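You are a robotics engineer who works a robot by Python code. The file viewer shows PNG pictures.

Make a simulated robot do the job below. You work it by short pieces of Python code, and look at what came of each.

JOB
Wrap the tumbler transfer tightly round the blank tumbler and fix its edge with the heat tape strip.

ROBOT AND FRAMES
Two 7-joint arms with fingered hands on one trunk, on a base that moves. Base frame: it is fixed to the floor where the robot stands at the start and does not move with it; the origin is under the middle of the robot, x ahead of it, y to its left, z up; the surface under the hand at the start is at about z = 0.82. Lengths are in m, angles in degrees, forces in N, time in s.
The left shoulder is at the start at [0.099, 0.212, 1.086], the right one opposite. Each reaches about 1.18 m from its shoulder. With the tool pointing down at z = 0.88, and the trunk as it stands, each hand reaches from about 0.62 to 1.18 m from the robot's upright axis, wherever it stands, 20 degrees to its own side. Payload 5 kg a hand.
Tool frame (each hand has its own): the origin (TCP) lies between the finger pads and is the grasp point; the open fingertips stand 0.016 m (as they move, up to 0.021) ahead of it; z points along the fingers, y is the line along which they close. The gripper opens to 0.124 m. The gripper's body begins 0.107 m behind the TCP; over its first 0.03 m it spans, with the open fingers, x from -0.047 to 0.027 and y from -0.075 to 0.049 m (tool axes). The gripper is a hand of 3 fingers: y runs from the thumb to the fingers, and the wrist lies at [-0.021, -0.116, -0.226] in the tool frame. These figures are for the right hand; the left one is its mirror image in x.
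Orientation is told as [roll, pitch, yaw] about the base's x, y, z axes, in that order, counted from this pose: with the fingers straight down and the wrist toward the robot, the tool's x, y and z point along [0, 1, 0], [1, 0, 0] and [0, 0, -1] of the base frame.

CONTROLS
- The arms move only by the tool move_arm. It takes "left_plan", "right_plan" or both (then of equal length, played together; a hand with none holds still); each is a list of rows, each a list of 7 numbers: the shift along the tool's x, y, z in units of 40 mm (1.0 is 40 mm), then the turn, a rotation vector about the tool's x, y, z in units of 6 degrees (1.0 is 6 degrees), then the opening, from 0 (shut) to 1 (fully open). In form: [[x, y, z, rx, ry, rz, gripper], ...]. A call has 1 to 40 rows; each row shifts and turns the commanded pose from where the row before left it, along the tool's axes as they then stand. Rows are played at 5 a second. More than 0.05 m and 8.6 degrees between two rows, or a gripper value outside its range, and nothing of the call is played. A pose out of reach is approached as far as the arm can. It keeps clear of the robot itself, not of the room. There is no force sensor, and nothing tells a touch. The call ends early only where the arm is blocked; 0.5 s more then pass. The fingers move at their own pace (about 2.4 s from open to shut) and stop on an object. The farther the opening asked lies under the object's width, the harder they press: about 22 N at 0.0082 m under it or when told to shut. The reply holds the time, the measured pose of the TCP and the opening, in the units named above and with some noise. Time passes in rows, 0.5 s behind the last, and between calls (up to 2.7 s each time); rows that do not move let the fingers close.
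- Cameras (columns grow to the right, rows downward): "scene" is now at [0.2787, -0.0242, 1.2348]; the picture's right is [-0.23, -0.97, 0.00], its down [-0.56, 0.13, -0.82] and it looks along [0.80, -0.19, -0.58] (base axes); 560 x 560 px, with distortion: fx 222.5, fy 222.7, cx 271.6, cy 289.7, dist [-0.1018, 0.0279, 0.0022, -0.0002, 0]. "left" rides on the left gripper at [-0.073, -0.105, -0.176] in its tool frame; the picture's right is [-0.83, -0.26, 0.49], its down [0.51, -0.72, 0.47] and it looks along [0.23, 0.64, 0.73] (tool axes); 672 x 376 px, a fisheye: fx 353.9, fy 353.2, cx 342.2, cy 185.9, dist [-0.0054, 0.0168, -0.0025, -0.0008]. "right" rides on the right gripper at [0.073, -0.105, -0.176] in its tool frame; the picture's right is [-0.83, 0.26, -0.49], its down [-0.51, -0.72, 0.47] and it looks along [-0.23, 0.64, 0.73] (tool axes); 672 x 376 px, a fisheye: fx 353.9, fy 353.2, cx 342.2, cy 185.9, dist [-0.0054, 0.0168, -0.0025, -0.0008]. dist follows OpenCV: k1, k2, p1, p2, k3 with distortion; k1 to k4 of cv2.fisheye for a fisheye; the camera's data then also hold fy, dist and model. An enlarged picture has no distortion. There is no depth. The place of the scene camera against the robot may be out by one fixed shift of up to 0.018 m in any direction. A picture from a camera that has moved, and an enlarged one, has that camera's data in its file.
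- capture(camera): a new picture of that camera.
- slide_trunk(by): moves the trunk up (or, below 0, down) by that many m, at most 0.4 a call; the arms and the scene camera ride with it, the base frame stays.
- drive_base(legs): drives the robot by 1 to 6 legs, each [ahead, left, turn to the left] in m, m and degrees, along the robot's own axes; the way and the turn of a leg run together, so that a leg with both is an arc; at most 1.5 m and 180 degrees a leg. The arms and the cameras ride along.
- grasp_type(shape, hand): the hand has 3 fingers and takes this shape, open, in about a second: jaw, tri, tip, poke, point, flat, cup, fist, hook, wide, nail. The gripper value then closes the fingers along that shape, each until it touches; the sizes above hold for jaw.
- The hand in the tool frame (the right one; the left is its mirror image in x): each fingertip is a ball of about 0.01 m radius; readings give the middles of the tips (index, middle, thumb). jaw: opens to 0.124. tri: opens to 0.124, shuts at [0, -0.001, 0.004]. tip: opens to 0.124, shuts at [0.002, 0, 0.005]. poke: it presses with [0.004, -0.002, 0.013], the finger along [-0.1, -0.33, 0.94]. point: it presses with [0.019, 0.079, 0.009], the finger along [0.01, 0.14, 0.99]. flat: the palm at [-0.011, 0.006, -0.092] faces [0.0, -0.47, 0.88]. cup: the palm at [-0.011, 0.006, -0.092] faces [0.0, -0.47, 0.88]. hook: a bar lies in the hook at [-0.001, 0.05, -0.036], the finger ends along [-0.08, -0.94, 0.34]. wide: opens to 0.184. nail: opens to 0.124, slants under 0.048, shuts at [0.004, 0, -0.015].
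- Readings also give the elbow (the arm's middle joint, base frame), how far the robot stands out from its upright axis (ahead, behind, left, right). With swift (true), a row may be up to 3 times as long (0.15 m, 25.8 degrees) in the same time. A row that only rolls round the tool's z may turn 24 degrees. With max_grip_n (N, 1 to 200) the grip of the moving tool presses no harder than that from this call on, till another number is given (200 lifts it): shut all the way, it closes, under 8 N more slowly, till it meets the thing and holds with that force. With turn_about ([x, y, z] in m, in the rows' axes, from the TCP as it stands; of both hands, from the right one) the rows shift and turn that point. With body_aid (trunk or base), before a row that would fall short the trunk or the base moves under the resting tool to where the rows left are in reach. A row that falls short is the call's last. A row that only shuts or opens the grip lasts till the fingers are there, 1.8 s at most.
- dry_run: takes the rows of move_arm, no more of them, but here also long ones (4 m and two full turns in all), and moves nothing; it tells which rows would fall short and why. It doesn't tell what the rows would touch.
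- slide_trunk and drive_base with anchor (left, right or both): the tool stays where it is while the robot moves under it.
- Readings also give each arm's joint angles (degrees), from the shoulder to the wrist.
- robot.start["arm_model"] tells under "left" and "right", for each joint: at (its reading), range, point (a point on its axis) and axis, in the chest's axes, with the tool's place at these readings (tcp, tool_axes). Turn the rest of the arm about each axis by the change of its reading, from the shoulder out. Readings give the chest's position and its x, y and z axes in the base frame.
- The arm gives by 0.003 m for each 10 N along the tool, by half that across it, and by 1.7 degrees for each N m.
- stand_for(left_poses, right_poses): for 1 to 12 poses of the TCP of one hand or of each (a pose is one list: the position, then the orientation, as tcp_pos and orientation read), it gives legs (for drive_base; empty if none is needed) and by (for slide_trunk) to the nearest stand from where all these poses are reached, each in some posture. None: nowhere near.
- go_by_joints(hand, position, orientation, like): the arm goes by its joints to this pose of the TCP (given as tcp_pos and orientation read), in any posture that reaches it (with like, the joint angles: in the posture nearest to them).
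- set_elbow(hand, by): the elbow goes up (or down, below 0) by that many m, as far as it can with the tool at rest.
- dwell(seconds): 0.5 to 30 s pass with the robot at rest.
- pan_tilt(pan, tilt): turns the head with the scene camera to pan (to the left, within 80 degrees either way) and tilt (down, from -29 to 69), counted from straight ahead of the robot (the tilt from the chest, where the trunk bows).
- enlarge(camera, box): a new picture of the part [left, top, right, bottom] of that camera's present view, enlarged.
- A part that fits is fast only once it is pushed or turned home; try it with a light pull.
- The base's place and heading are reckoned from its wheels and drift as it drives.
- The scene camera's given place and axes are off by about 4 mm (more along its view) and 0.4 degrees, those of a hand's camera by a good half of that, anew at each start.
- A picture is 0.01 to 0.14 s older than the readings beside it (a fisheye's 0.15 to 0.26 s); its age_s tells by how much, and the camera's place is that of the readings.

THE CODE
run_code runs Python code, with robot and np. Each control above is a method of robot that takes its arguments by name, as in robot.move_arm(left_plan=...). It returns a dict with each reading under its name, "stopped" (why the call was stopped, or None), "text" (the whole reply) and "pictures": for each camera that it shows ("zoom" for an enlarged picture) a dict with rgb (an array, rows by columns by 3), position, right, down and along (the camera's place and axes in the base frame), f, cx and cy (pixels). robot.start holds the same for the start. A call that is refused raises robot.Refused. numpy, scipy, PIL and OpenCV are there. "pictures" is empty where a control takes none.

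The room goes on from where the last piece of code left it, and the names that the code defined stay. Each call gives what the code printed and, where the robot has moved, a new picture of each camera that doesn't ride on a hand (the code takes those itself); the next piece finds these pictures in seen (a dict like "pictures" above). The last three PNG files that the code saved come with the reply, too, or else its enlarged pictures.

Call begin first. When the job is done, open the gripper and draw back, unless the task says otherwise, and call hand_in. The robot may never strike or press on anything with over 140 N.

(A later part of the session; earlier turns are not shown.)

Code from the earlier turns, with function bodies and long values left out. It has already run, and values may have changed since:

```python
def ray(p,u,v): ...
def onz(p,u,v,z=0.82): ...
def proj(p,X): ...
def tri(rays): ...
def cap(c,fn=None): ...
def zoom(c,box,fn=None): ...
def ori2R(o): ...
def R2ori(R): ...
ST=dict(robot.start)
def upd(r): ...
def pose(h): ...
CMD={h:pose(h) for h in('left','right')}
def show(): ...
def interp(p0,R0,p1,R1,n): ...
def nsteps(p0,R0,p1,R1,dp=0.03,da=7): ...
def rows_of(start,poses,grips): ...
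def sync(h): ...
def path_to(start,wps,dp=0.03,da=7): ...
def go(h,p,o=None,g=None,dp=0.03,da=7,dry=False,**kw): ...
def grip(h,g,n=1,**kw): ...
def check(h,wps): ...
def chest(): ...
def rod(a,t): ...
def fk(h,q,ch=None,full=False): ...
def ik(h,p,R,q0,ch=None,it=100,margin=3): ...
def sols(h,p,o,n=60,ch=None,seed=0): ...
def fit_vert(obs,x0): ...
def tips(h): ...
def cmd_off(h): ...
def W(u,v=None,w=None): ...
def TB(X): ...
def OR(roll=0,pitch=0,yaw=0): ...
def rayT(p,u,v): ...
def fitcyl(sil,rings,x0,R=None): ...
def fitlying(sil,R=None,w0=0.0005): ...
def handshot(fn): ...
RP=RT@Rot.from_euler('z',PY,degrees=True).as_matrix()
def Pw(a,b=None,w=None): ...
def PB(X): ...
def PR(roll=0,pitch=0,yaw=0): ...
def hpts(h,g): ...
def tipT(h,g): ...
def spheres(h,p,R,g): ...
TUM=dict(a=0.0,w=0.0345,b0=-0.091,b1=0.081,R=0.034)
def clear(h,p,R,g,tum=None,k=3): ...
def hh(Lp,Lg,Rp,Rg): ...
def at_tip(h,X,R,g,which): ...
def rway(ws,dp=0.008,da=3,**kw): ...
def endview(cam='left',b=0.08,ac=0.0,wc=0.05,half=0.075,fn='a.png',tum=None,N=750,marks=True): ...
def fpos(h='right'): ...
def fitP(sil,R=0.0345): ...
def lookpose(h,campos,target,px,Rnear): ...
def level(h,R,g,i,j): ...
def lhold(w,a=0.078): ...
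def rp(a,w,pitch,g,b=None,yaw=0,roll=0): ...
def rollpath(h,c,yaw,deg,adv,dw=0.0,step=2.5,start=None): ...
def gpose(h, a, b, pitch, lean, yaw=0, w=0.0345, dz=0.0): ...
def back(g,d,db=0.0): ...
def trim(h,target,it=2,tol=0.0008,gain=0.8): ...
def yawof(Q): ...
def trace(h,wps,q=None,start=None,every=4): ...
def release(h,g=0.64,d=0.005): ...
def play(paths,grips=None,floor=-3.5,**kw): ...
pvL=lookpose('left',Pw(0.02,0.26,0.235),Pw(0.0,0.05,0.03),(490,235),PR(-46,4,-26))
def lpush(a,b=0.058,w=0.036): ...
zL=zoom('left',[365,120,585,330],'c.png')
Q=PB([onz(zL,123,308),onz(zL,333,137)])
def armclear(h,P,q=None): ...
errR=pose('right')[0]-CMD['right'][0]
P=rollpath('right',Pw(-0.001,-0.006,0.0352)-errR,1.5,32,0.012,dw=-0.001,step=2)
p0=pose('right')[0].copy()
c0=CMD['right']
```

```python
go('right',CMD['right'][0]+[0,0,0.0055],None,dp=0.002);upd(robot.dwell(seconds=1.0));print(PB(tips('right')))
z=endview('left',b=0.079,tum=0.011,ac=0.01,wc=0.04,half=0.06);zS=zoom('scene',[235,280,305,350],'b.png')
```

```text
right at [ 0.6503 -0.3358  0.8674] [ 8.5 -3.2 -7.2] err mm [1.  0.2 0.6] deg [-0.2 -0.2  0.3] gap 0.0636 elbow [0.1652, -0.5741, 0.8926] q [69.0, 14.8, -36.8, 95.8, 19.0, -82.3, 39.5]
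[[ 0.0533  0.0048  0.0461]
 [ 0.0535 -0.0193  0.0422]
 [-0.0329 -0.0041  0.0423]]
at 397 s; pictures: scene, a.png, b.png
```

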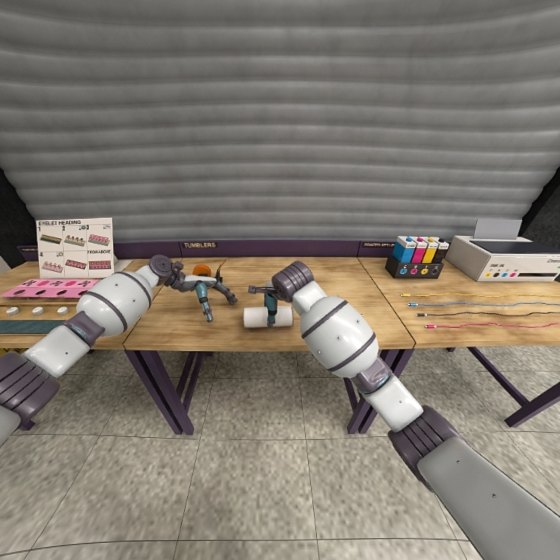

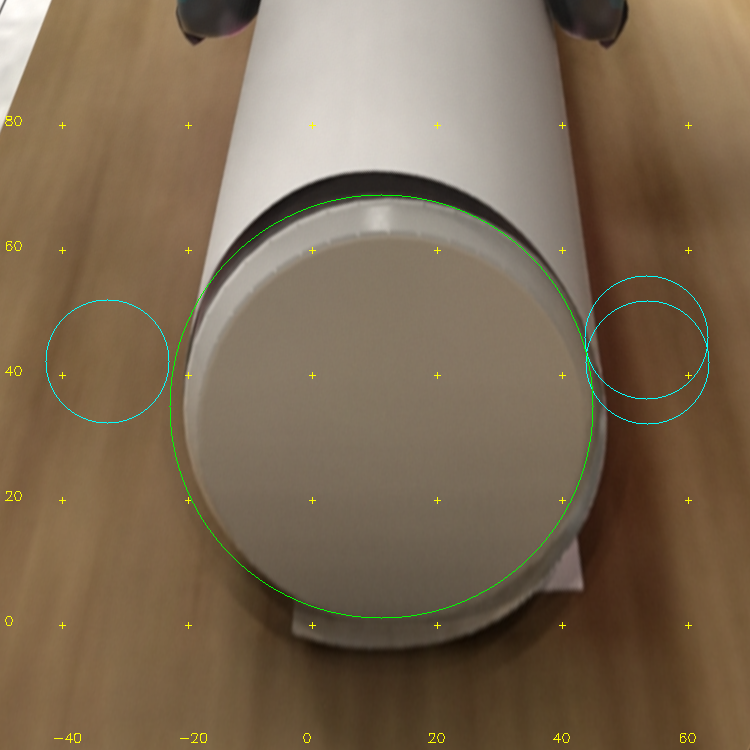

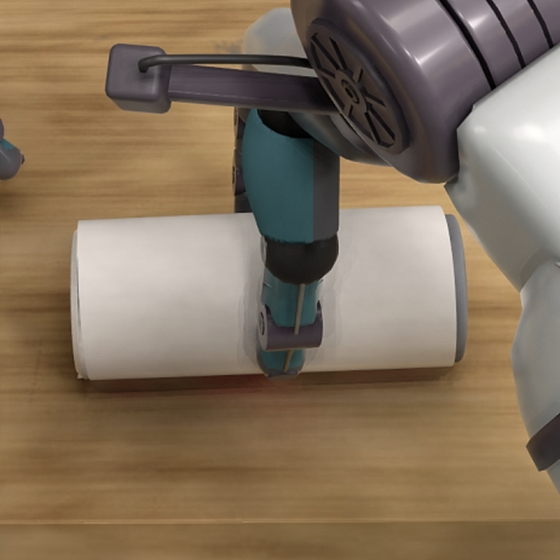

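```python
def regrip(h,gp,g=0.605,force=10,dp=0.004,da=3,shift=0.0025):
    err=pose(h)[0]-CMD[h][0];p,R=CMD[h]
    P=[(p-R[:,1]*shift,R)]*2
    play({h:P},{h:g},quiet=True)
    play({h:path_to(CMD[h],[(gp[0]-err,gp[1])],dp,da)},quiet=True)
    e=gp[0]-pose(h)[0];print(' err',e*1000)
    if np.linalg.norm(e)>0.0015: go(h,CMD[h][0]+0.8*e,None,quiet=True)
    print(' open',PB(tips(h)).round(4).tolist())
    grip(h,0.0,n=2,max_grip_n=force,quiet=True);upd(robot.dwell(seconds=0.5));print(' shut',PB(tips(h)).round(4).tolist(),ST[h+'_fingertips'])
print(fitP([(zS,82,220),(zS,440,208),(zS,90,380),(zS,452,366)]))
TUM.update(a=0.011,w=0.0355)
g4=gpose('right',0.0105,-0.003,-18,0,0.8,w=0.0355,dz=-0.005)
print(PB(g4[0]+tipT('right',0.605)@g4[1].T),clear('right',*g4,0.605))
regrip('right',g4,force=12)
z=endview('left',b=0.081,tum=0.011,ac=0.01,wc=0.04,half=0.06);zS=zoom('scene',[235,280,305,350],'b.png')
```

```text
{'a': 0.0145, 'yaw': 0.23, 'res': array([1. , 0.9, 0.9, 0.8])}
[[ 0.0566  0.0077  0.0444]
 [ 0.0572 -0.0163  0.0449]
 [-0.0329 -0.0016  0.017 ]] ([('itip', 2.5), ('mtip', 3.1), ('ttip', 3.6)], [('ttip', 7.0), ('t2', 10.6), ('t2', 14.3)])
 err [ 2.0129  0.2118 -0.3362]
 open [[0.0579, 0.0083, 0.044], [0.0572, -0.0168, 0.0436], [-0.0342, -0.0022, 0.0156]]
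 shut [[0.052, 0.0077, 0.0424], [0.0525, -0.0164, 0.042], [-0.0299, -0.0024, 0.0159]] [[0.0082, 0.0417, 0.0046], [-0.0159, 0.0415, 0.005], [0.0, -0.0446, 0.0044]]
at 408 s; pictures: scene, a.png, b.png
```

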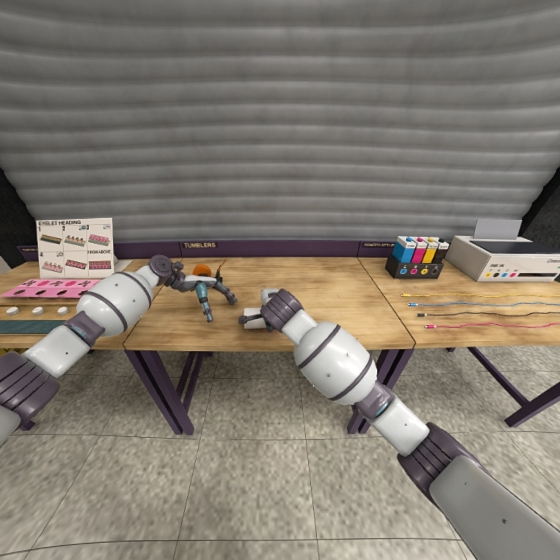

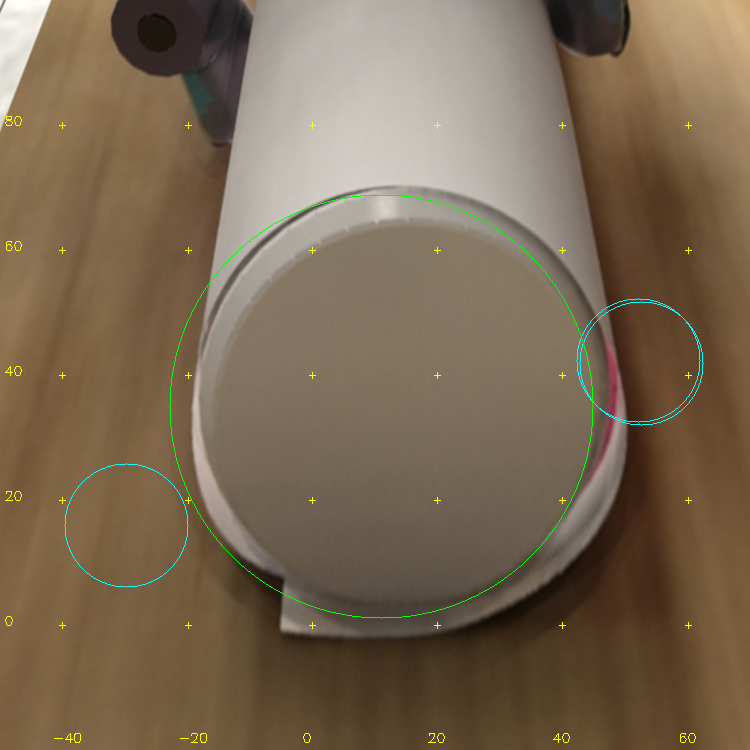

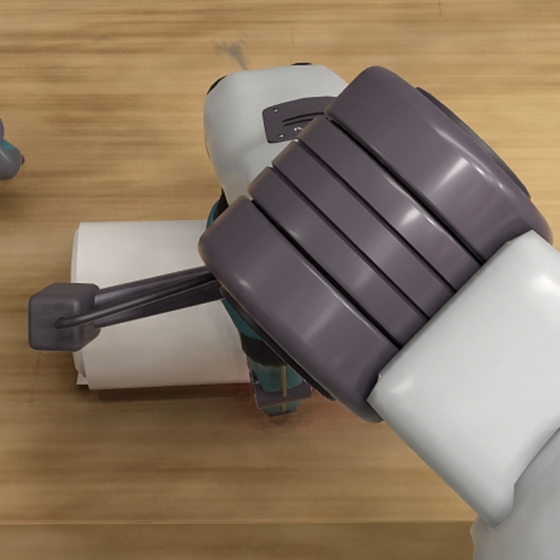

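```python
go('right',CMD['right'][0]+[0,0,0.001],None)
grip('right',0.0,n=2,max_grip_n=7)
TUM.update(a=0.0125,w=0.037)
wpl=[lpush(0.10,0.10,0.05),lpush(0.072,0.07,0.04),lpush(0.061,0.06,0.038)]
P=path_to(CMD['left'],wpl,dp=0.01,da=3);print([clear('left',*x,1,k=1)[0][0][1] for x in P][-3:],min(hh(x,1,pose('right'),0.55)[2] for x in P))
play({'left':P});trim('left',wpl[-1][0],it=1)
zS0=zoom('scene',[235,280,305,350],'a.png');print(PB(tips('right')),PB(tips('left')))
go('left',CMD['left'][0]+RP@[-0.014,0,0],None,dp=0.001);upd(robot.dwell(seconds=0.5))
print(PB(tips('right')),PB(tips('left')),ST['right_orientation'],ST['right_fingertips'])
zS=zoom('scene',[235,280,305,350],'b.png');zL=zoom('left',[290,120,520,330],'c.png')
```

```text
right at [ 0.6477 -0.331   0.8554] [  0.  -18.   -5.7] err mm [-1.9  0.9  0.8] deg [-0.   0.   0.5] gap 0.0642 elbow [0.1403, -0.5818, 0.8711] q [65.0, 16.9, -43.1, 101.2, 2.0, -74.2, 42.8]
  right at [ 0.6477 -0.331   0.8554] [  0.  -18.   -5.7] err mm [-1.9  0.9  0.8] deg [-0.   0.   0.5] gap 0.0643 elbow [0.1403, -0.5818, 0.8711] q [65.0, 16.9, -43.1, 101.1, 2.0, -74.2, 42.8]
[15.6, 10.0, 4.5] 32
  left at [ 0.6495 -0.2356  0.8553] [-41.9   0.1 -30.9] err mm [-0.6 -3.1  0.1] deg [0.1 0.  0.1] gap 0.1164 elbow [0.2822, 0.2351, 0.9967] q [77.2, 41.1, -52.2, 83.6, 92.8, -49.8, 13.5]
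 trim left [ 0.1 -0.1 -0.1]
[[ 0.0504  0.0098  0.0441]
 [ 0.0508 -0.0153  0.0434]
 [-0.0324 -0.0013  0.0189]] [[ 0.0616  0.0604  0.0374]
 [ 0.0685  0.0772  0.0209]
 [-0.0665  0.1255  0.0335]]
  left at [ 0.6374 -0.2306  0.8546] [-42.    0.  -30.8] err mm [ 0.8 -2.3 -0.4] deg [0.  0.  0.2] gap 0.1176 elbow [0.2732, 0.249, 0.9994] q [76.7, 42.9, -53.0, 86.3, 92.8, -48.6, 15.0]
[[ 0.0474  0.0094  0.0415]
 [ 0.051  -0.015   0.0431]
 [-0.0336 -0.0036  0.0164]] [[ 0.0447  0.0615  0.0374]
 [ 0.0557  0.0776  0.0207]
 [-0.0795  0.1255  0.0334]] [0.0, -18.0, -5.3] [[0.0086, 0.0383, 0.0056], [-0.0159, 0.0415, 0.005], [-0.0019, -0.0468, 0.0044]]
at 423 s; pictures: scene, a.png, b.png, c.png
```

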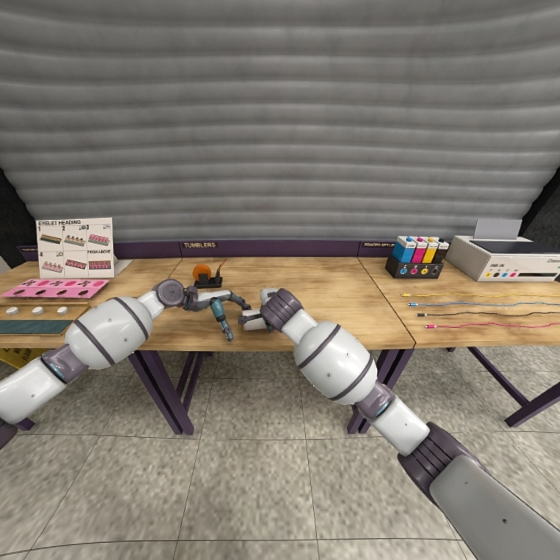

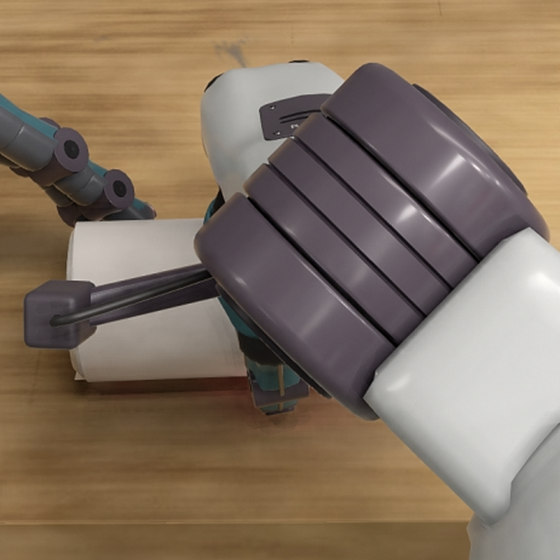

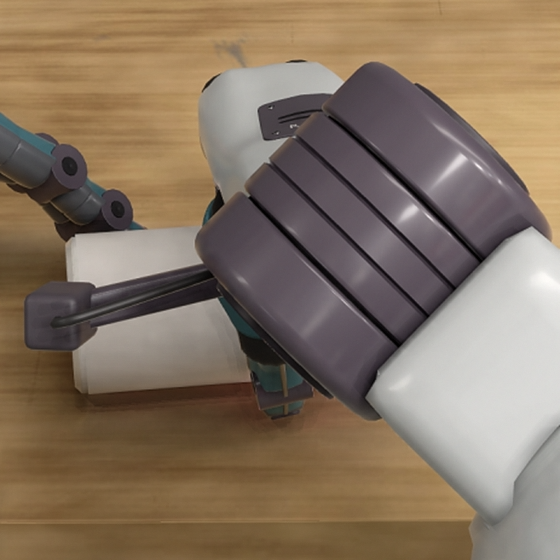

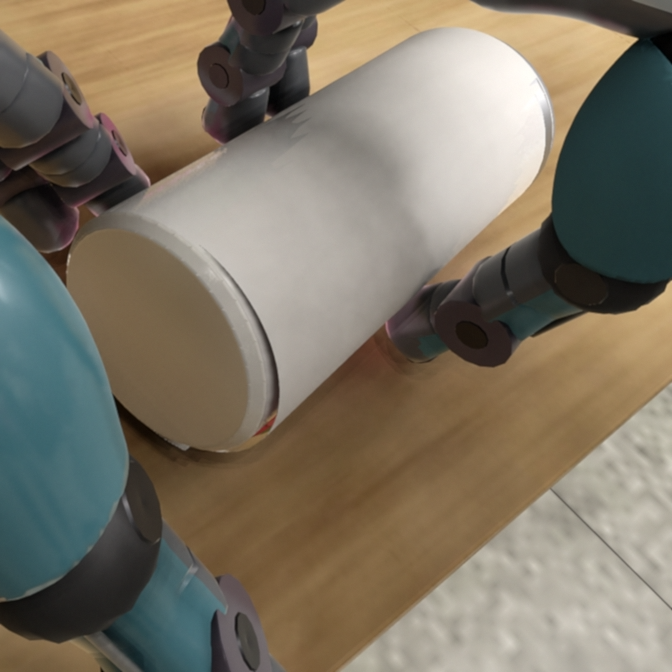

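```python
play({'left':path_to(CMD['left'],[lpush(0.066,0.06,0.038),lpush(0.08,0.08,0.045),lpush(0.10,0.10,0.05),pvL],dp=0.01,da=3)});upd(robot.dwell(seconds=0.5))
print(PB(tips('right')),ST['right_fingertips'])
z=endview('left',b=0.083,tum=0.004,ac=0.005,wc=0.04,half=0.06);zL=zoom('left',[365,120,585,330],'c.png');zS=zoom('scene',[235,280,305,350],'b.png')
```

```text
left at [ 0.7132 -0.1708  0.8626] [-42.2   8.5 -35.4] err mm [-2.3 -2.   0.5] deg [-0.1  0.1 -0. ] gap 0.1189 elbow [0.3306, 0.1935, 1.033] q [85.9, 36.0, -52.6, 62.3, 100.8, -66.5, 1.1]
[[ 0.0505  0.0082  0.0421]
 [ 0.0517 -0.0167  0.0427]
 [-0.0326 -0.0032  0.017 ]] [[0.009, 0.0407, 0.0053], [-0.0159, 0.0415, 0.005], [-0.0006, -0.0463, 0.0035]]
at 429 s; pictures: scene, a.png, c.png, b.png
```

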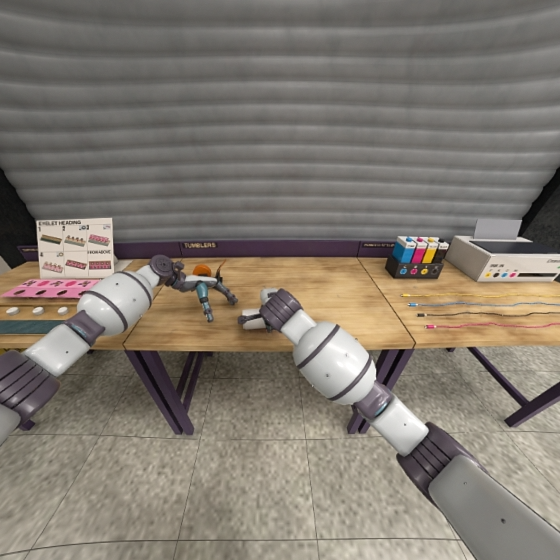

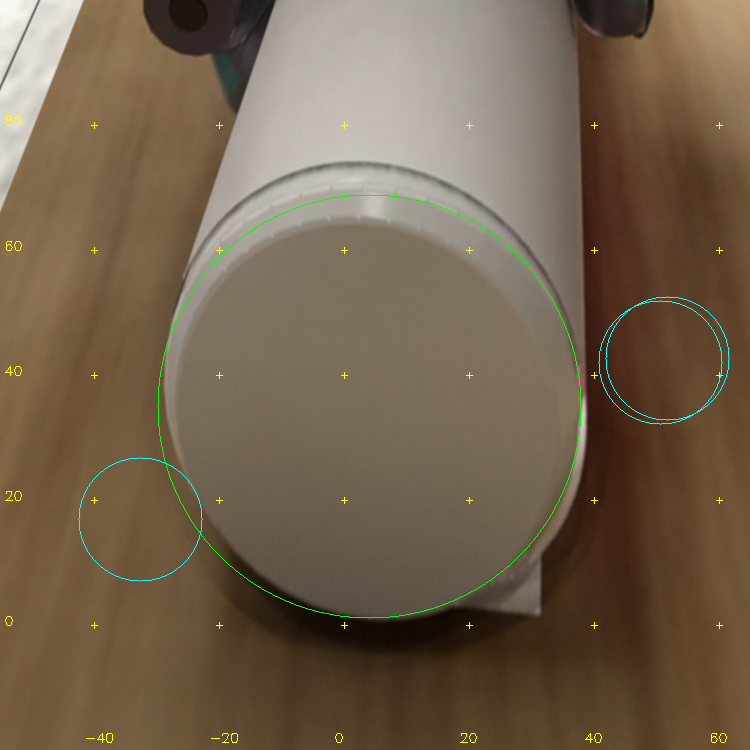

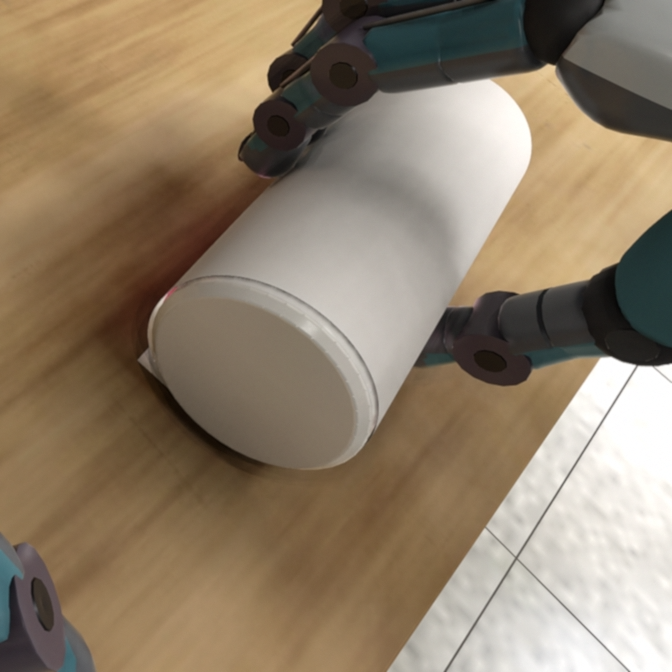

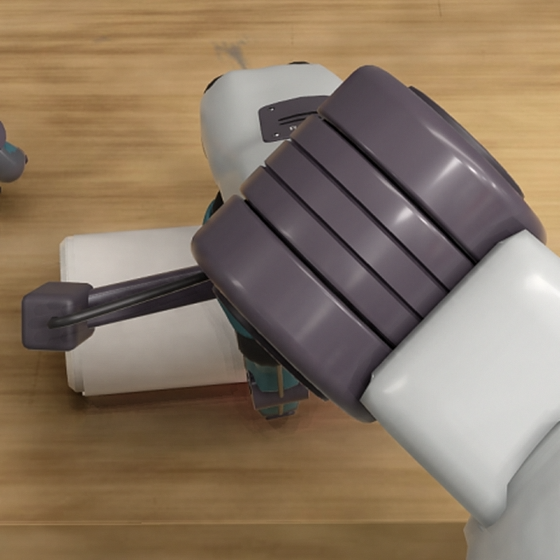

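```python
print(fitP([(zL,378,425),(zL,526,170)]),fitP([(zL,178,283),(zL,275,186)]),fitP([(zS,72,235),(zS,195,226),(zS,85,395),(zS,240,383)]))
grip('right',0.0,n=1,max_grip_n=10,quiet=True)
errR=pose('right')[0]-CMD['right'][0];print(errR)
P0=rollpath('right',Pw(0.009,-0.004,0.037)-errR,3.5,10,0.002,dw=-0.002,step=2)
P=P0+rollpath('right',Pw(0.011,-0.004,0.035)-errR,3.5,25,0.006,dw=0,step=2,start=P0[-1])
print(PB(P[-1][0]+errR+np.array(ST['right_fingertips'])@P[-1][1].T))
play({'right':P});upd(robot.dwell(seconds=0.5));print(PB(tips('right')))
z=endview('left',b=0.083,tum=0.014,ac=0.01,wc=0.04,half=0.06);zS=zoom('scene',[235,280,305,350],'b.png')
```

```text
{'a': 0.0109, 'yaw': 4.95, 'res': array([-0., -0.])} {'a': 0.0089, 'yaw': 3.43, 'res': array([-0., -0.])} {'a': 0.0102, 'yaw': 3.2, 'res': array([0.6, 1. , 0.8, 0.7])}
[-0.0011 -0.0007  0.0001]
[[ 0.054   0.008   0.0151]
 [ 0.0565 -0.0161  0.0157]
 [-0.0285 -0.0027  0.0424]]
  right at [ 0.6555 -0.3326  0.8533] [-1.8 16.9 -5.9] err mm [-0.5 -0.3  1.1] deg [-0.2 -0.   0.3] gap 0.065 elbow [0.2457, -0.5604, 0.9714] q [82.6, 11.8, -46.4, 78.2, 31.8, -95.6, 36.1]
[[ 0.0545  0.0084  0.0162]
 [ 0.0572 -0.0157  0.017 ]
 [-0.0279 -0.0027  0.0435]]
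at 435 s; pictures: scene, a.png, b.png
```

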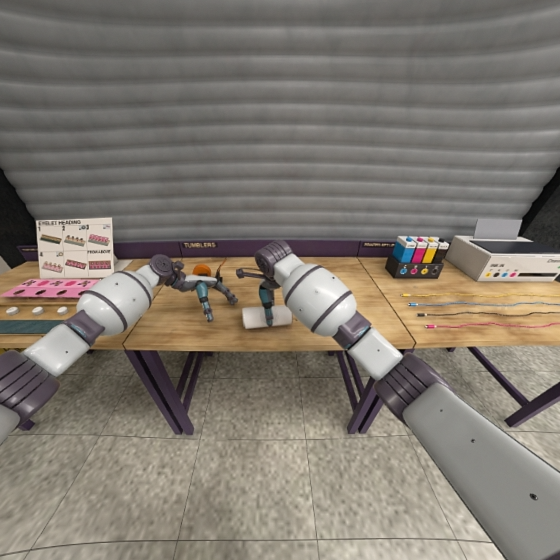

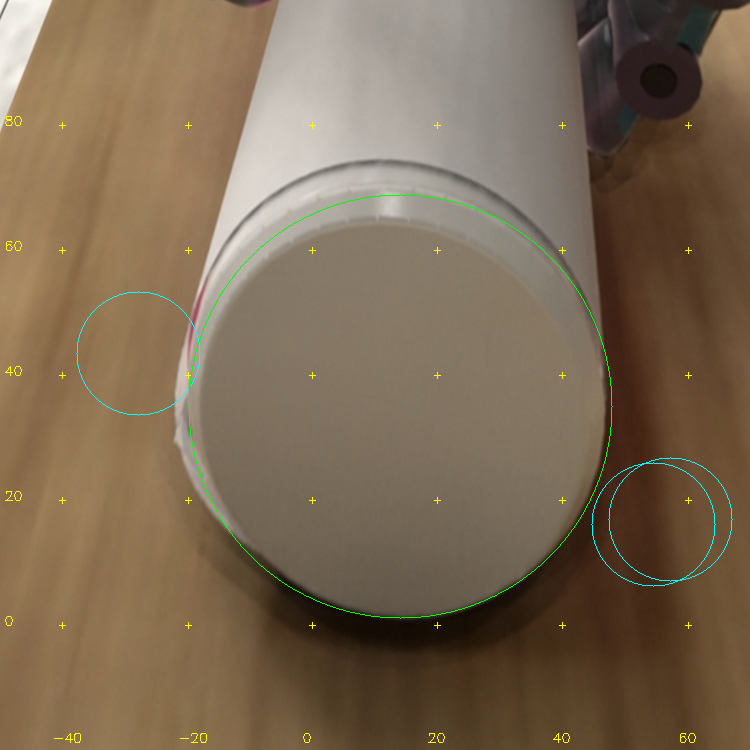

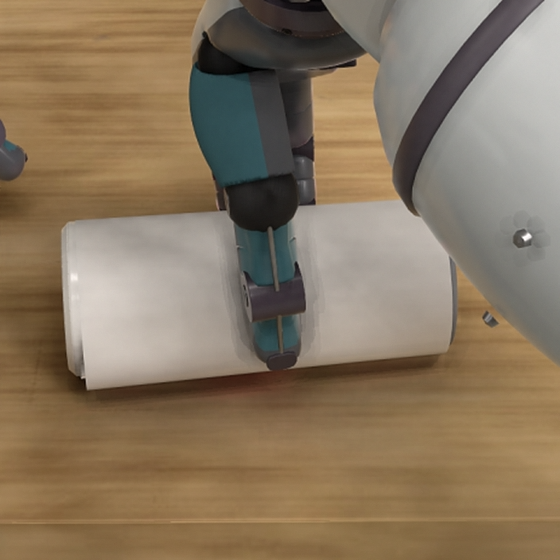

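```python
print(fitP([(zS,75,221),(zS,400,200),(zS,88,389),(zS,445,353)]))
TY=3.5;A0=0.0150
aat=lambda b:A0-(b+0.004)*np.tan(np.radians(TY))
TUM.update(a=0.0125,w=0.0357,b1=0.086,b0=-0.086)
gL5=gpose('left',aat(0.055),0.055,-21,28,TY,w=0.0357,dz=-0.003)
gR5=gpose('right',aat(-0.027),-0.027,-19,15,TY,w=0.0357,dz=-0.005)
print(PB(gL5[0]+tipT('left',0.56)@gL5[1].T),clear('left',*gL5,0.63),PB(gR5[0]+tipT('right',0.56)@gR5[1].T))
wpl=[(Pw(0.0,0.18,0.10),PR(-35,-12,-10)),back(gL5,0.075,0.015),back(gL5,0.03)]
P=path_to(CMD['left'],wpl+[gL5],dp=0.015,da=4)
print([hh(x,0.66,pose('right'),0.55)[2] for x in P]);print([clear('left',*x,0.66,k=1)[0][0][1] for x in P])
mid=gpose('right',aat(-0.027),-0.027,12,15,TY,w=0.0357,dz=-0.003)
PR5=path_to(CMD['right'],[mid,gR5],dp=0.004,da=3)
print([hh(gL5,0.55,x,0.6) for x in PR5[::2]]);print([clear('right',*x,0.605,k=1)[1][0][1] for x in PR5])
```

```text
{'a': 0.0168, 'yaw': 4.27, 'res': array([2.8, 0.7, 2.5, 0.6])}
[[ 0.0525  0.0468  0.0526]
 [ 0.0554  0.0685  0.0426]
 [-0.0291  0.0497  0.0189]] ([('itip', 3.8), ('mtip', 3.9), ('ttip', 5.3)], [('ttip', 7.5), ('t2', 10.4), ('t2', 13.3)]) [[ 0.0582 -0.0132  0.047 ]
 [ 0.0618 -0.0364  0.0417]
 [-0.0242 -0.0264  0.0179]]
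[107, 109, 112, 114, 115, 117, 119, 113, 98, 84, 69, 55, 41, 28, 30, 31, 35, 30, 28, 21]
[60.3, 60.3, 61.4, 63.5, 66.5, 70.4, 75.0, 80.5, 71.4, 62.8, 55.1, 48.5, 43.5, 40.5, 30.3, 20.2, 12.0, 7.4, 4.8, 5.7]
[('i2', 'i0', 28), ('itip', 'i1', 35), ('itip', 'i1', 40), ('itip', 'i2', 46), ('itip', 'i2', 45), ('itip', 'i2', 43), ('cam', 'cam', 34), ('cam', 'cam', 21), ('cam', 'cam', 12)]
[5.2, 5.8, 6.4, 7.1, 7.7, 8.4, 9.1, 11.1, 13.2, 15.3, 17.4, 19.6, 19.0, 16.6, 14.2, 11.8, 9.4, 7.1]
at 435 s; pictures: none, as the robot has not moved
```

```python
errR=pose('right')[0]-CMD['right'][0]
P=rollpath('right',Pw(0.0145,-0.004,0.0365)-errR,3.5,8,0.0,dw=0.0008,step=2)
play({'right':P});upd(robot.dwell(seconds=0.5));print(PB(tips('right')))
z=endview('left',b=0.080,tum=0.013,ac=0.01,wc=0.04,half=0.06);zS=zoom('scene',[235,280,305,350],'b.png')
TUM.update(a=0.0125,w=0.037)
for b in (0.032,0.036,0.04):
    for lean in(15,22,30):
        g=gpose('left',aat(b),b,-21,lean,TY,w=0.037,dz=-0.005)
        print(b,lean,hh(g,0.56,pose('right'),0.55),hh(g,0.66,pose('right'),0.55),hh(back(g,0.03),0.66,pose('right'),0.55),hh(back(g,0.07,0.02),0.66,pose('right'),0.55))
```

```text
right at [ 0.6555 -0.3325  0.8536] [-2.  25.  -6.1] err mm [-0.  -0.3  1. ] deg [0.  0.  0.2] gap 0.065 elbow [0.2673, -0.5544, 1.0075] q [87.5, 10.7, -50.1, 70.2, 39.9, -97.8, 35.5]
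[[ 0.0518  0.0087  0.0114]
 [ 0.0545 -0.0154  0.0119]
 [-0.0253 -0.0013  0.0489]]
0.032 15 ('i1', 'palm', 4) ('i1', 'palm', 4) ('i1', 'palm', 3) ('palm', 'cam', 2)
0.032 22 ('i1', 'palm', 6) ('i2', 'i0', 5) ('i1', 'palm', 9) ('palm', 'cam', 9)
0.032 30 ('i2', 'i0', 8) ('i2', 'i0', 6) ('i2', 'palm', 13) ('palm', 'cam', 25)
0.036 15 ('i1', 'palm', 6) ('i1', 'palm', 6) ('i1', 'palm', 6) ('palm', 'cam', 2)
0.036 22 ('i1', 'palm', 9) ('i2', 'i0', 7) ('i1', 'palm', 12) ('palm', 'cam', 11)
0.036 30 ('i2', 'i0', 11) ('i2', 'i0', 8) ('i2', 'palm', 16) ('palm', 'cam', 27)
0.04 15 ('i1', 'palm', 9) ('i2', 'i0', 9) ('i1', 'palm', 9) ('palm', 'cam', 3)
0.04 22 ('i1', 'palm', 12) ('i2', 'i0', 10) ('i2', 'palm', 16) ('palm', 'cam', 12)
0.04 30 ('i2', 'i0', 13) ('itip', 'i0', 11) ('i2', 'palm', 20) ('palm', 'cam', 29)
at 437 s; pictures: scene, a.png, b.png
```

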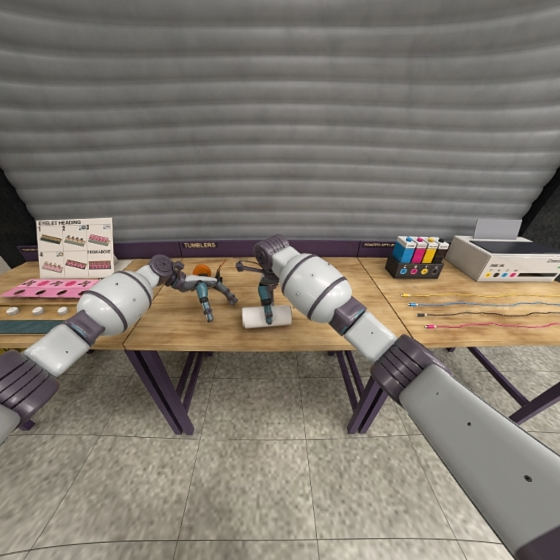

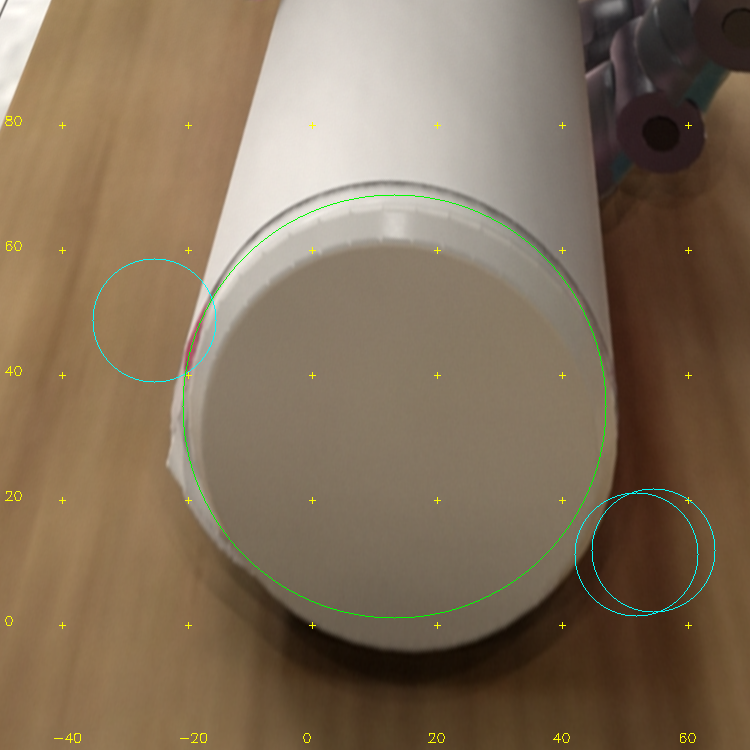

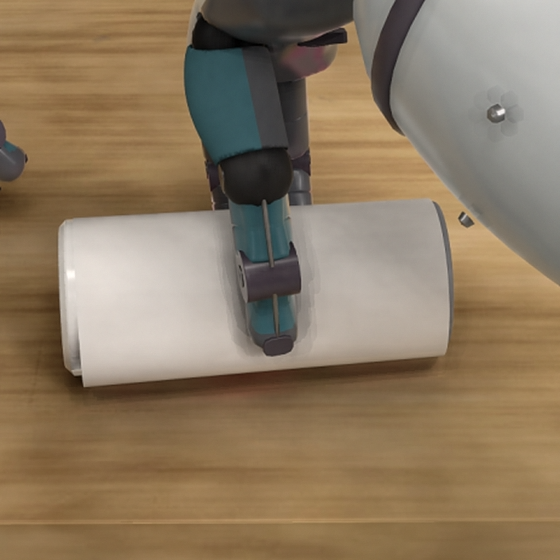

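```python
pv2=lookpose('left',Pw(-0.12,0.235,0.14),Pw(-0.005,0.08,0.025),(470,200),PR(-65,-10,-5))
print(PB(pv2[0]),R2ori(RP.T@pv2[1]),clear('left',*pv2,1))
P=path_to(CMD['left'],[(Pw(0.03,0.19,0.07),PR(-52,0,-15)),pv2],dp=0.015,da=4)
print([clear('left',*x,1,k=1)[0][0][1] for x in P],[clear('left',*x,1,k=1)[1][0][1] for x in P],armclear('left',P[::2]))
zS=zoom('scene',[238,305,262,335],'b.png')
pc=proj(cap('left'),Pw(-0.015,0.08,0.025))[0];zL=zoom('left',[pc[0]-40,pc[1]-40,pc[0]+40,pc[1]+40],'a.png')
```

```text
[-0.008   0.1529 -0.026 ] [-48.8239  -2.6701   0.6363] ([('itip', 61.6), ('i2', 62.1), ('i2', 62.8)], [('mtip', -47.4), ('m2', -45.1), ('m2', -42.7)])
[70.8, 73.1, 76.6, 81.0, 86.4, 79.9, 74.3, 69.6, 65.9, 63.2, 61.5, 60.9, 61.6] [15.4, 22.9, 30.3, 37.7, 44.9, 33.3, 21.7, 10.2, -1.4, -12.9, -24.4, -35.9, -47.4] [121, 123, 124, 102, 80, 62, 50]
at 437 s; pictures: b.png, a.png
```

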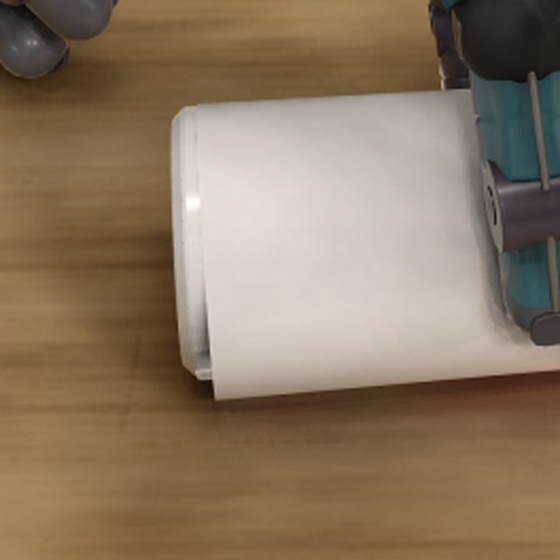

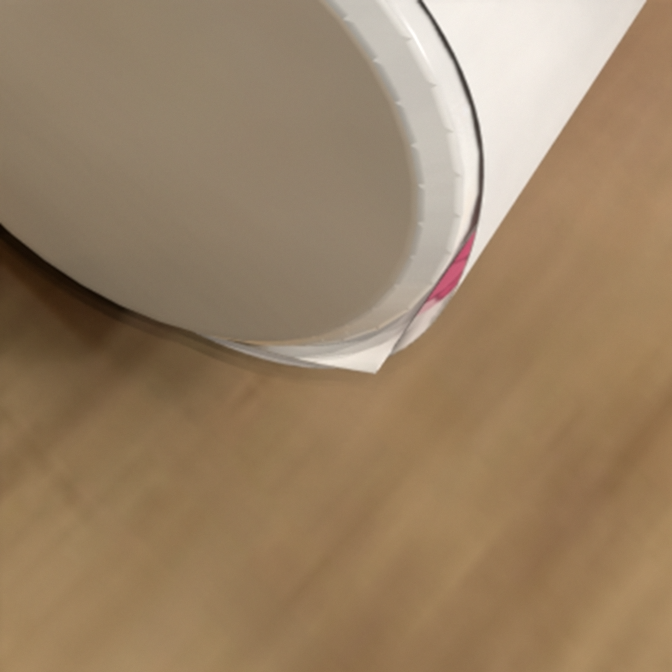

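```python
X,e=tri([ray(zL,375,373),ray(zS,197,371)]);print(PB(X),e)
o,d=ray(zL,375,373);o=PB(o);d=d@RP
for b in (0.074,0.077,0.08,0.083): print(b,o+d*(b-o[1])/d[1])
o,d=ray(zS,197,371);o=PB(o);d=d@RP
for a in (-0.018,-0.022,-0.026): print('scene',o+d*(a-o[0])/d[0])
o,d=ray(zS,217,400);o=PB(o);d=d@RP
for a in (-0.014,-0.018,-0.022): print('outer',o+d*(a-o[0])/d[0])
```

```text
[-0.0234  0.0858  0.0299] [np.float64(0.0020641062373505117), np.float64(0.00206410623735056)]
0.074 [-0.0249  0.074   0.0185]
0.077 [-0.0241  0.077   0.0221]
0.08 [-0.0234  0.08    0.0257]
0.083 [-0.0227  0.083   0.0292]
scene [-0.018   0.088   0.0226]
scene [-0.022   0.0876  0.0265]
scene [-0.026   0.0871  0.0303]
outer [-0.014   0.0842  0.0084]
outer [-0.018   0.0838  0.0123]
outer [-0.022   0.0833  0.0163]
at 437 s; pictures: none, as the robot has not moved
```

```python
errR=pose('right')[0]-CMD['right'][0]
P=rollpath('right',Pw(0.0145,-0.004,0.0365)-errR,3.5,2,0.0,dw=0.0015,step=2);play({'right':P})
TUM.update(a=0.0135,w=0.0372)
gL5=gpose('left',0.0135,0.038,-23,29,TY,w=0.0372,dz=-0.005)
print(PB(gL5[0]+tipT('left',0.56)@gL5[1].T),PB(gL5[0]+tipT('left',0.66)@gL5[1].T))
wpl=[(Pw(0.0,0.18,0.10),PR(-35,-12,-10)),back(gL5,0.075,0.02),back(gL5,0.03,0.004)]
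P=path_to(CMD['left'],wpl,dp=0.015,da=4)
Pall=P+path_to(P[-1],[gL5],dp=0.005)
print([hh(x,0.66,pose('right'),0.55)[2] for x in Pall]);print([clear('left',*x,0.66,k=1)[0][0][1] for x in Pall],armclear('left',Pall[::3]))
grip('left',0.67,n=1,quiet=True)
play({'left':P});upd(robot.dwell(seconds=0.5));print(PB(tips('left')),PB(tips('right')))
zS=zoom('scene',[215,265,315,365],'b.png');pR=cap('right','c.png');pL=cap('left','a.png')
```

```text
right at [ 0.6544 -0.3322  0.8537] [-2.7 27.  -6.3] err mm [-1.   0.  -0.3] deg [-0.5  0.1  0.3] gap 0.065 elbow [0.2749, -0.553, 1.0192] q [89.5, 10.9, -52.8, 68.1, 43.2, -98.0, 36.0]
[[ 0.0547  0.0289  0.0541]
 [ 0.058   0.0504  0.0439]
 [-0.0257  0.0318  0.0174]] [[ 0.0604  0.0291  0.0567]
 [ 0.064   0.0506  0.0464]
 [-0.0316  0.0315  0.0152]]
[105, 107, 108, 110, 112, 111, 106, 102, 89, 77, 64, 53, 42, 33, 25, 27, 32, 26, 20, 18, 16, 15, 13, 13, 12, 9]
[59.5, 59.5, 60.6, 62.7, 65.7, 69.5, 74.1, 79.5, 70.3, 61.6, 53.6, 46.9, 41.7, 38.7, 33.7, 23.7, 16.1, 11.1, 7.6, 6.7, 6.1, 5.8, 5.7, 6.0, 6.2, 6.2] [130, 160, 177, 184, 187, 179, 148, 137, 125]
  left at [ 0.6467 -0.2797  0.8821] [-29.3 -23.   -3.5] err mm [-0.8 -3.1  0.6] deg [-0.3  0.  -0.1] gap 0.0838 elbow [0.2328, 0.2193, 0.9217] q [64.0, 37.2, -46.5, 108.3, 13.3, -48.7, 71.0]
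[[ 0.0496  0.0443  0.082 ]
 [ 0.0533  0.066   0.0708]
 [-0.0437  0.0459  0.0388]] [[ 0.0499  0.0082  0.0103]
 [ 0.0527 -0.0159  0.0109]
 [-0.0258 -0.0018  0.0504]]
at 444 s; pictures: scene, b.png, c.png, a.png
```

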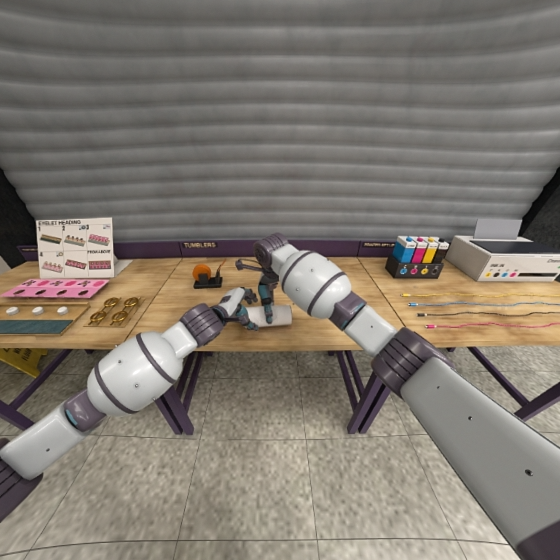

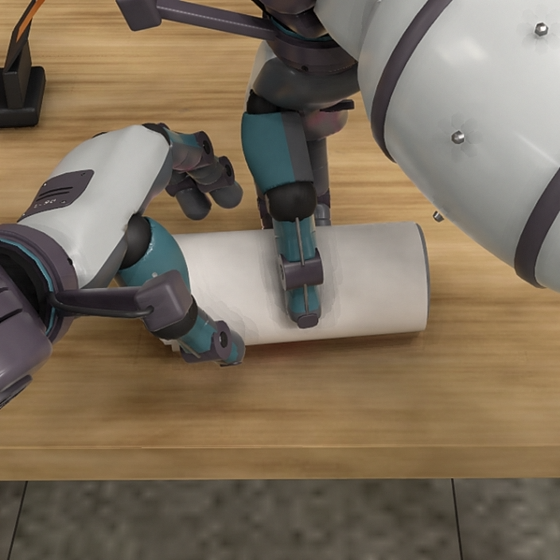

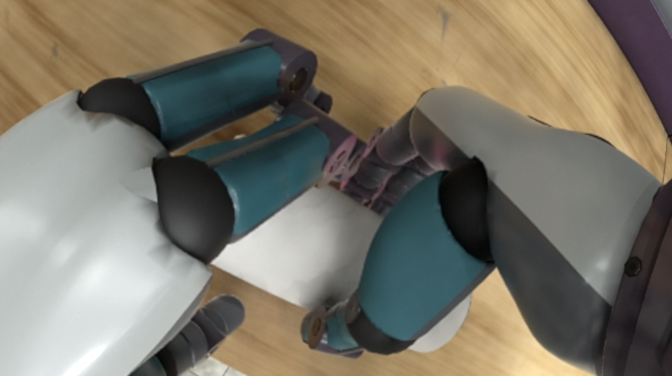

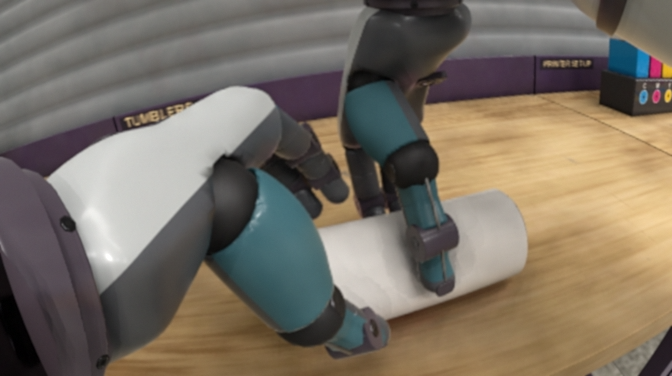

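```python
go('right',CMD['right'][0]+[0,0,0.002],None)
errL=pose('left')[0]-CMD['left'][0]
go('left',gL5[0]-errL,gL5[1],dp=0.005);trim('left',gL5[0]);print(PB(tips('left')),PB(tips('right')))
zoom('scene',[235,290,295,350],'a.png')
grip('left',0.0,n=3,max_grip_n=12);upd(robot.dwell(seconds=0.7));print(PB(tips('left')),ST['left_fingertips'],PB(tips('right')))
zS=zoom('scene',[235,290,295,350],'b.png');zL=zoom('left',[300,150,550,376],'c.png')
```

```text
right at [ 0.6558 -0.3341  0.8568] [-2.5 27.  -6.1] err mm [ 0.4 -1.9  0.8] deg [-0.3  0.1  0.4] gap 0.065 elbow [0.2744, -0.5554, 1.0194] q [89.6, 11.0, -52.6, 68.3, 43.2, -98.1, 36.0]
  left at [ 0.656  -0.2953  0.8582] [-29.2 -23.   -3.4] err mm [-1.3 -2.4  1.7] deg [-0.2  0.   0. ] gap 0.0838 elbow [0.2317, 0.2062, 0.909] q [63.7, 34.8, -47.7, 104.6, 10.9, -46.6, 71.3]
 trim left [-1.1  0.5  0.7]
[[ 0.0602  0.0298  0.0577]
 [ 0.0639  0.0515  0.0465]
 [-0.0332  0.0315  0.0147]] [[ 0.051   0.0071  0.0133]
 [ 0.0539 -0.017   0.0139]
 [-0.0246 -0.003   0.0534]]
  left at [ 0.6577 -0.2953  0.856 ] [-29.3 -23.   -3.3] err mm [-0.6 -1.3  0.6] deg [-0.3  0.   0.1] gap 0.0637 elbow [0.23, 0.1977, 0.9111] q [63.7, 34.5, -47.7, 104.3, 10.8, -46.6, 71.3]
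[[ 0.054   0.0295  0.0523]
 [ 0.0556  0.0502  0.0408]
 [-0.0241  0.032   0.0157]] [[-0.0081, 0.0418, 0.0046], [0.0156, 0.04, 0.0047], [0.0, -0.044, 0.0036]] [[ 0.0508  0.007   0.013 ]
 [ 0.0536 -0.0172  0.0136]
 [-0.0248 -0.0031  0.0533]]
at 453 s; pictures: scene, a.png, b.png, c.png
```

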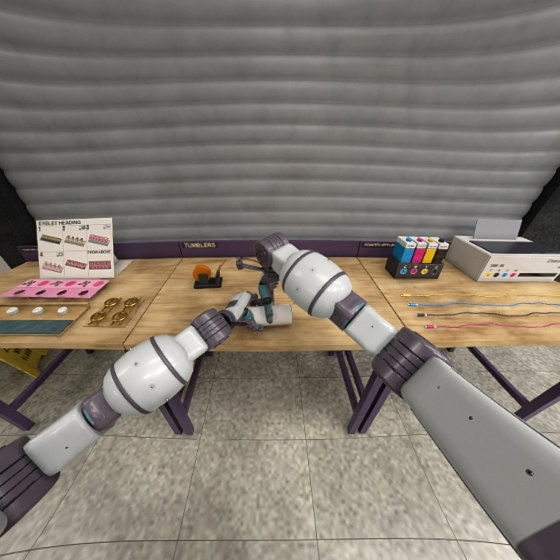

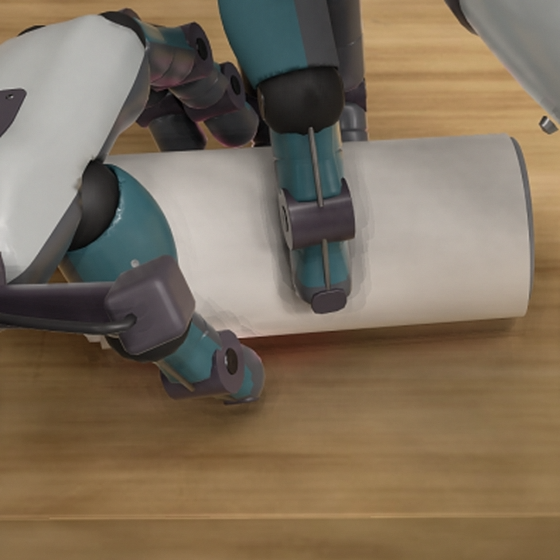

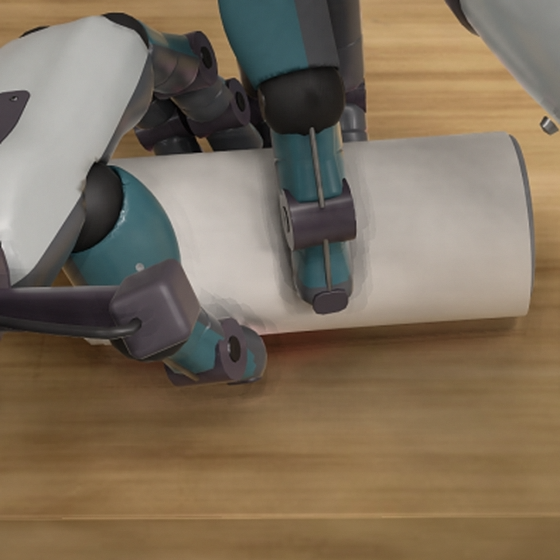

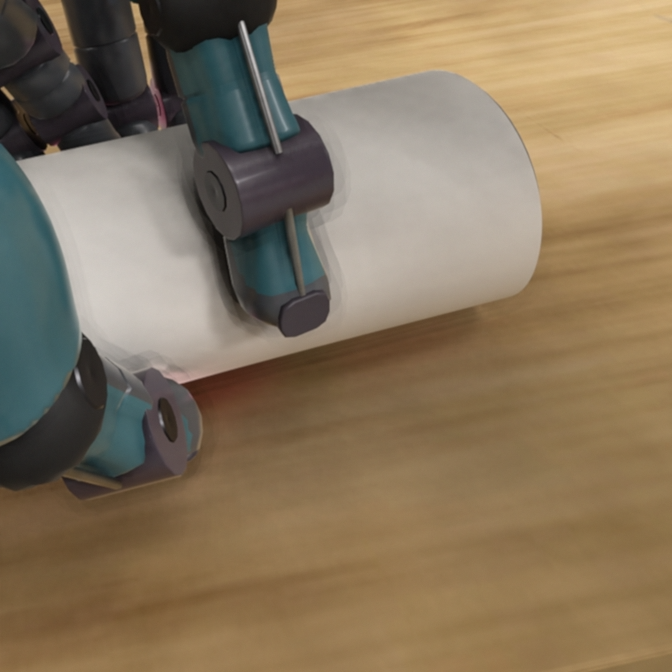

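```python
grip('left',0.0,n=2,max_grip_n=18)
p,R=CMD['right']
play({'right':[(p-R[:,1]*0.002+[0,0,0.002],R),(p-R[:,1]*0.003+[0,0,0.003],R),(p-R[:,1]*0.003+[0,0,0.003],R)]},{'right':0.63},floor=-5)
print(PB(tips('right')))
p,R=CMD['right']
P=path_to(CMD['right'],[(p+RP@[0,-0.02,0.002],R),(p-R[:,2]*0.07+RP@[0,-0.05,0],R)],dp=0.006)
print([hh(pose('left'),0.55,x,0.63)[2] for x in P])
play({'right':P})
zS=zoom('scene',[235,280,305,350],'b.png')
pvR=lookpose('right',Pw(0.02,-0.27,0.24),Pw(0.015,-0.06,0.03),(190,235),PR(46,4,26))
print(clear('right',*pvR,0.63))
play({'right':path_to(CMD['right'],[(Pw(0.06,-0.16,0.10),PR(30,15,15)),pvR],dp=0.015,da=5)});upd(robot.dwell(seconds=0.5))
print(PB(tips('left')))
z=endview('right',b=-0.083,tum=0.02,ac=0.02,wc=0.04,half=0.06,marks=False);pR=cap('right','c.png')
```

```text
left at [ 0.6577 -0.2953  0.8561] [-29.4 -23.1  -3.3] err mm [-0.6 -1.3  0.7] deg [-0.4 -0.1  0. ] gap 0.0623 elbow [0.23, 0.1977, 0.9111] q [63.7, 34.5, -47.7, 104.3, 10.7, -46.5, 71.3]
  right at [ 0.6537 -0.3316  0.8626] [-2.5 27.  -6.1] err mm [0.9 0.3 2.3] deg [-0.3  0.1  0.4] gap 0.0788 elbow [0.2747, -0.5578, 1.0261] q [90.4, 11.6, -54.1, 68.9, 44.9, -98.0, 36.9]
[[ 0.0563  0.0084  0.0154]
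 [ 0.0577 -0.0145  0.0166]
 [-0.0309 -0.0009  0.0623]]
[12, 16, 19, 23, 25, 27, 29, 31, 33, 34, 37, 39, 42, 45, 49, 52, 55]
  right at [ 0.6779 -0.3823  0.9251] [-2.5 27.  -6.1] err mm [-0.6  0.2  2.4] deg [-0.3  0.1  0.4] gap 0.0789 elbow [0.2875, -0.5752, 1.0666] q [95.3, 12.8, -51.2, 64.9, 46.7, -100.4, 31.7]
([('itip', 82.1), ('i2', 84.0), ('i2', 86.0)], [('mtip', 18.0), ('m2', 20.1), ('m2', 22.2)])
  right at [ 0.685  -0.5201  0.8702] [39.5  6.9 18.9] err mm [0.5 0.5 2.9] deg [-0.2 -0.   0.5] gap 0.0789 elbow [0.2067, -0.6509, 0.9899] q [82.0, 22.6, -26.0, 54.0, 77.4, -81.2, -6.2]
[[ 0.0523  0.0287  0.0519]
 [ 0.0541  0.049   0.0408]
 [-0.026   0.0307  0.0163]]
at 463 s; pictures: scene, b.png, a.png, c.png
```

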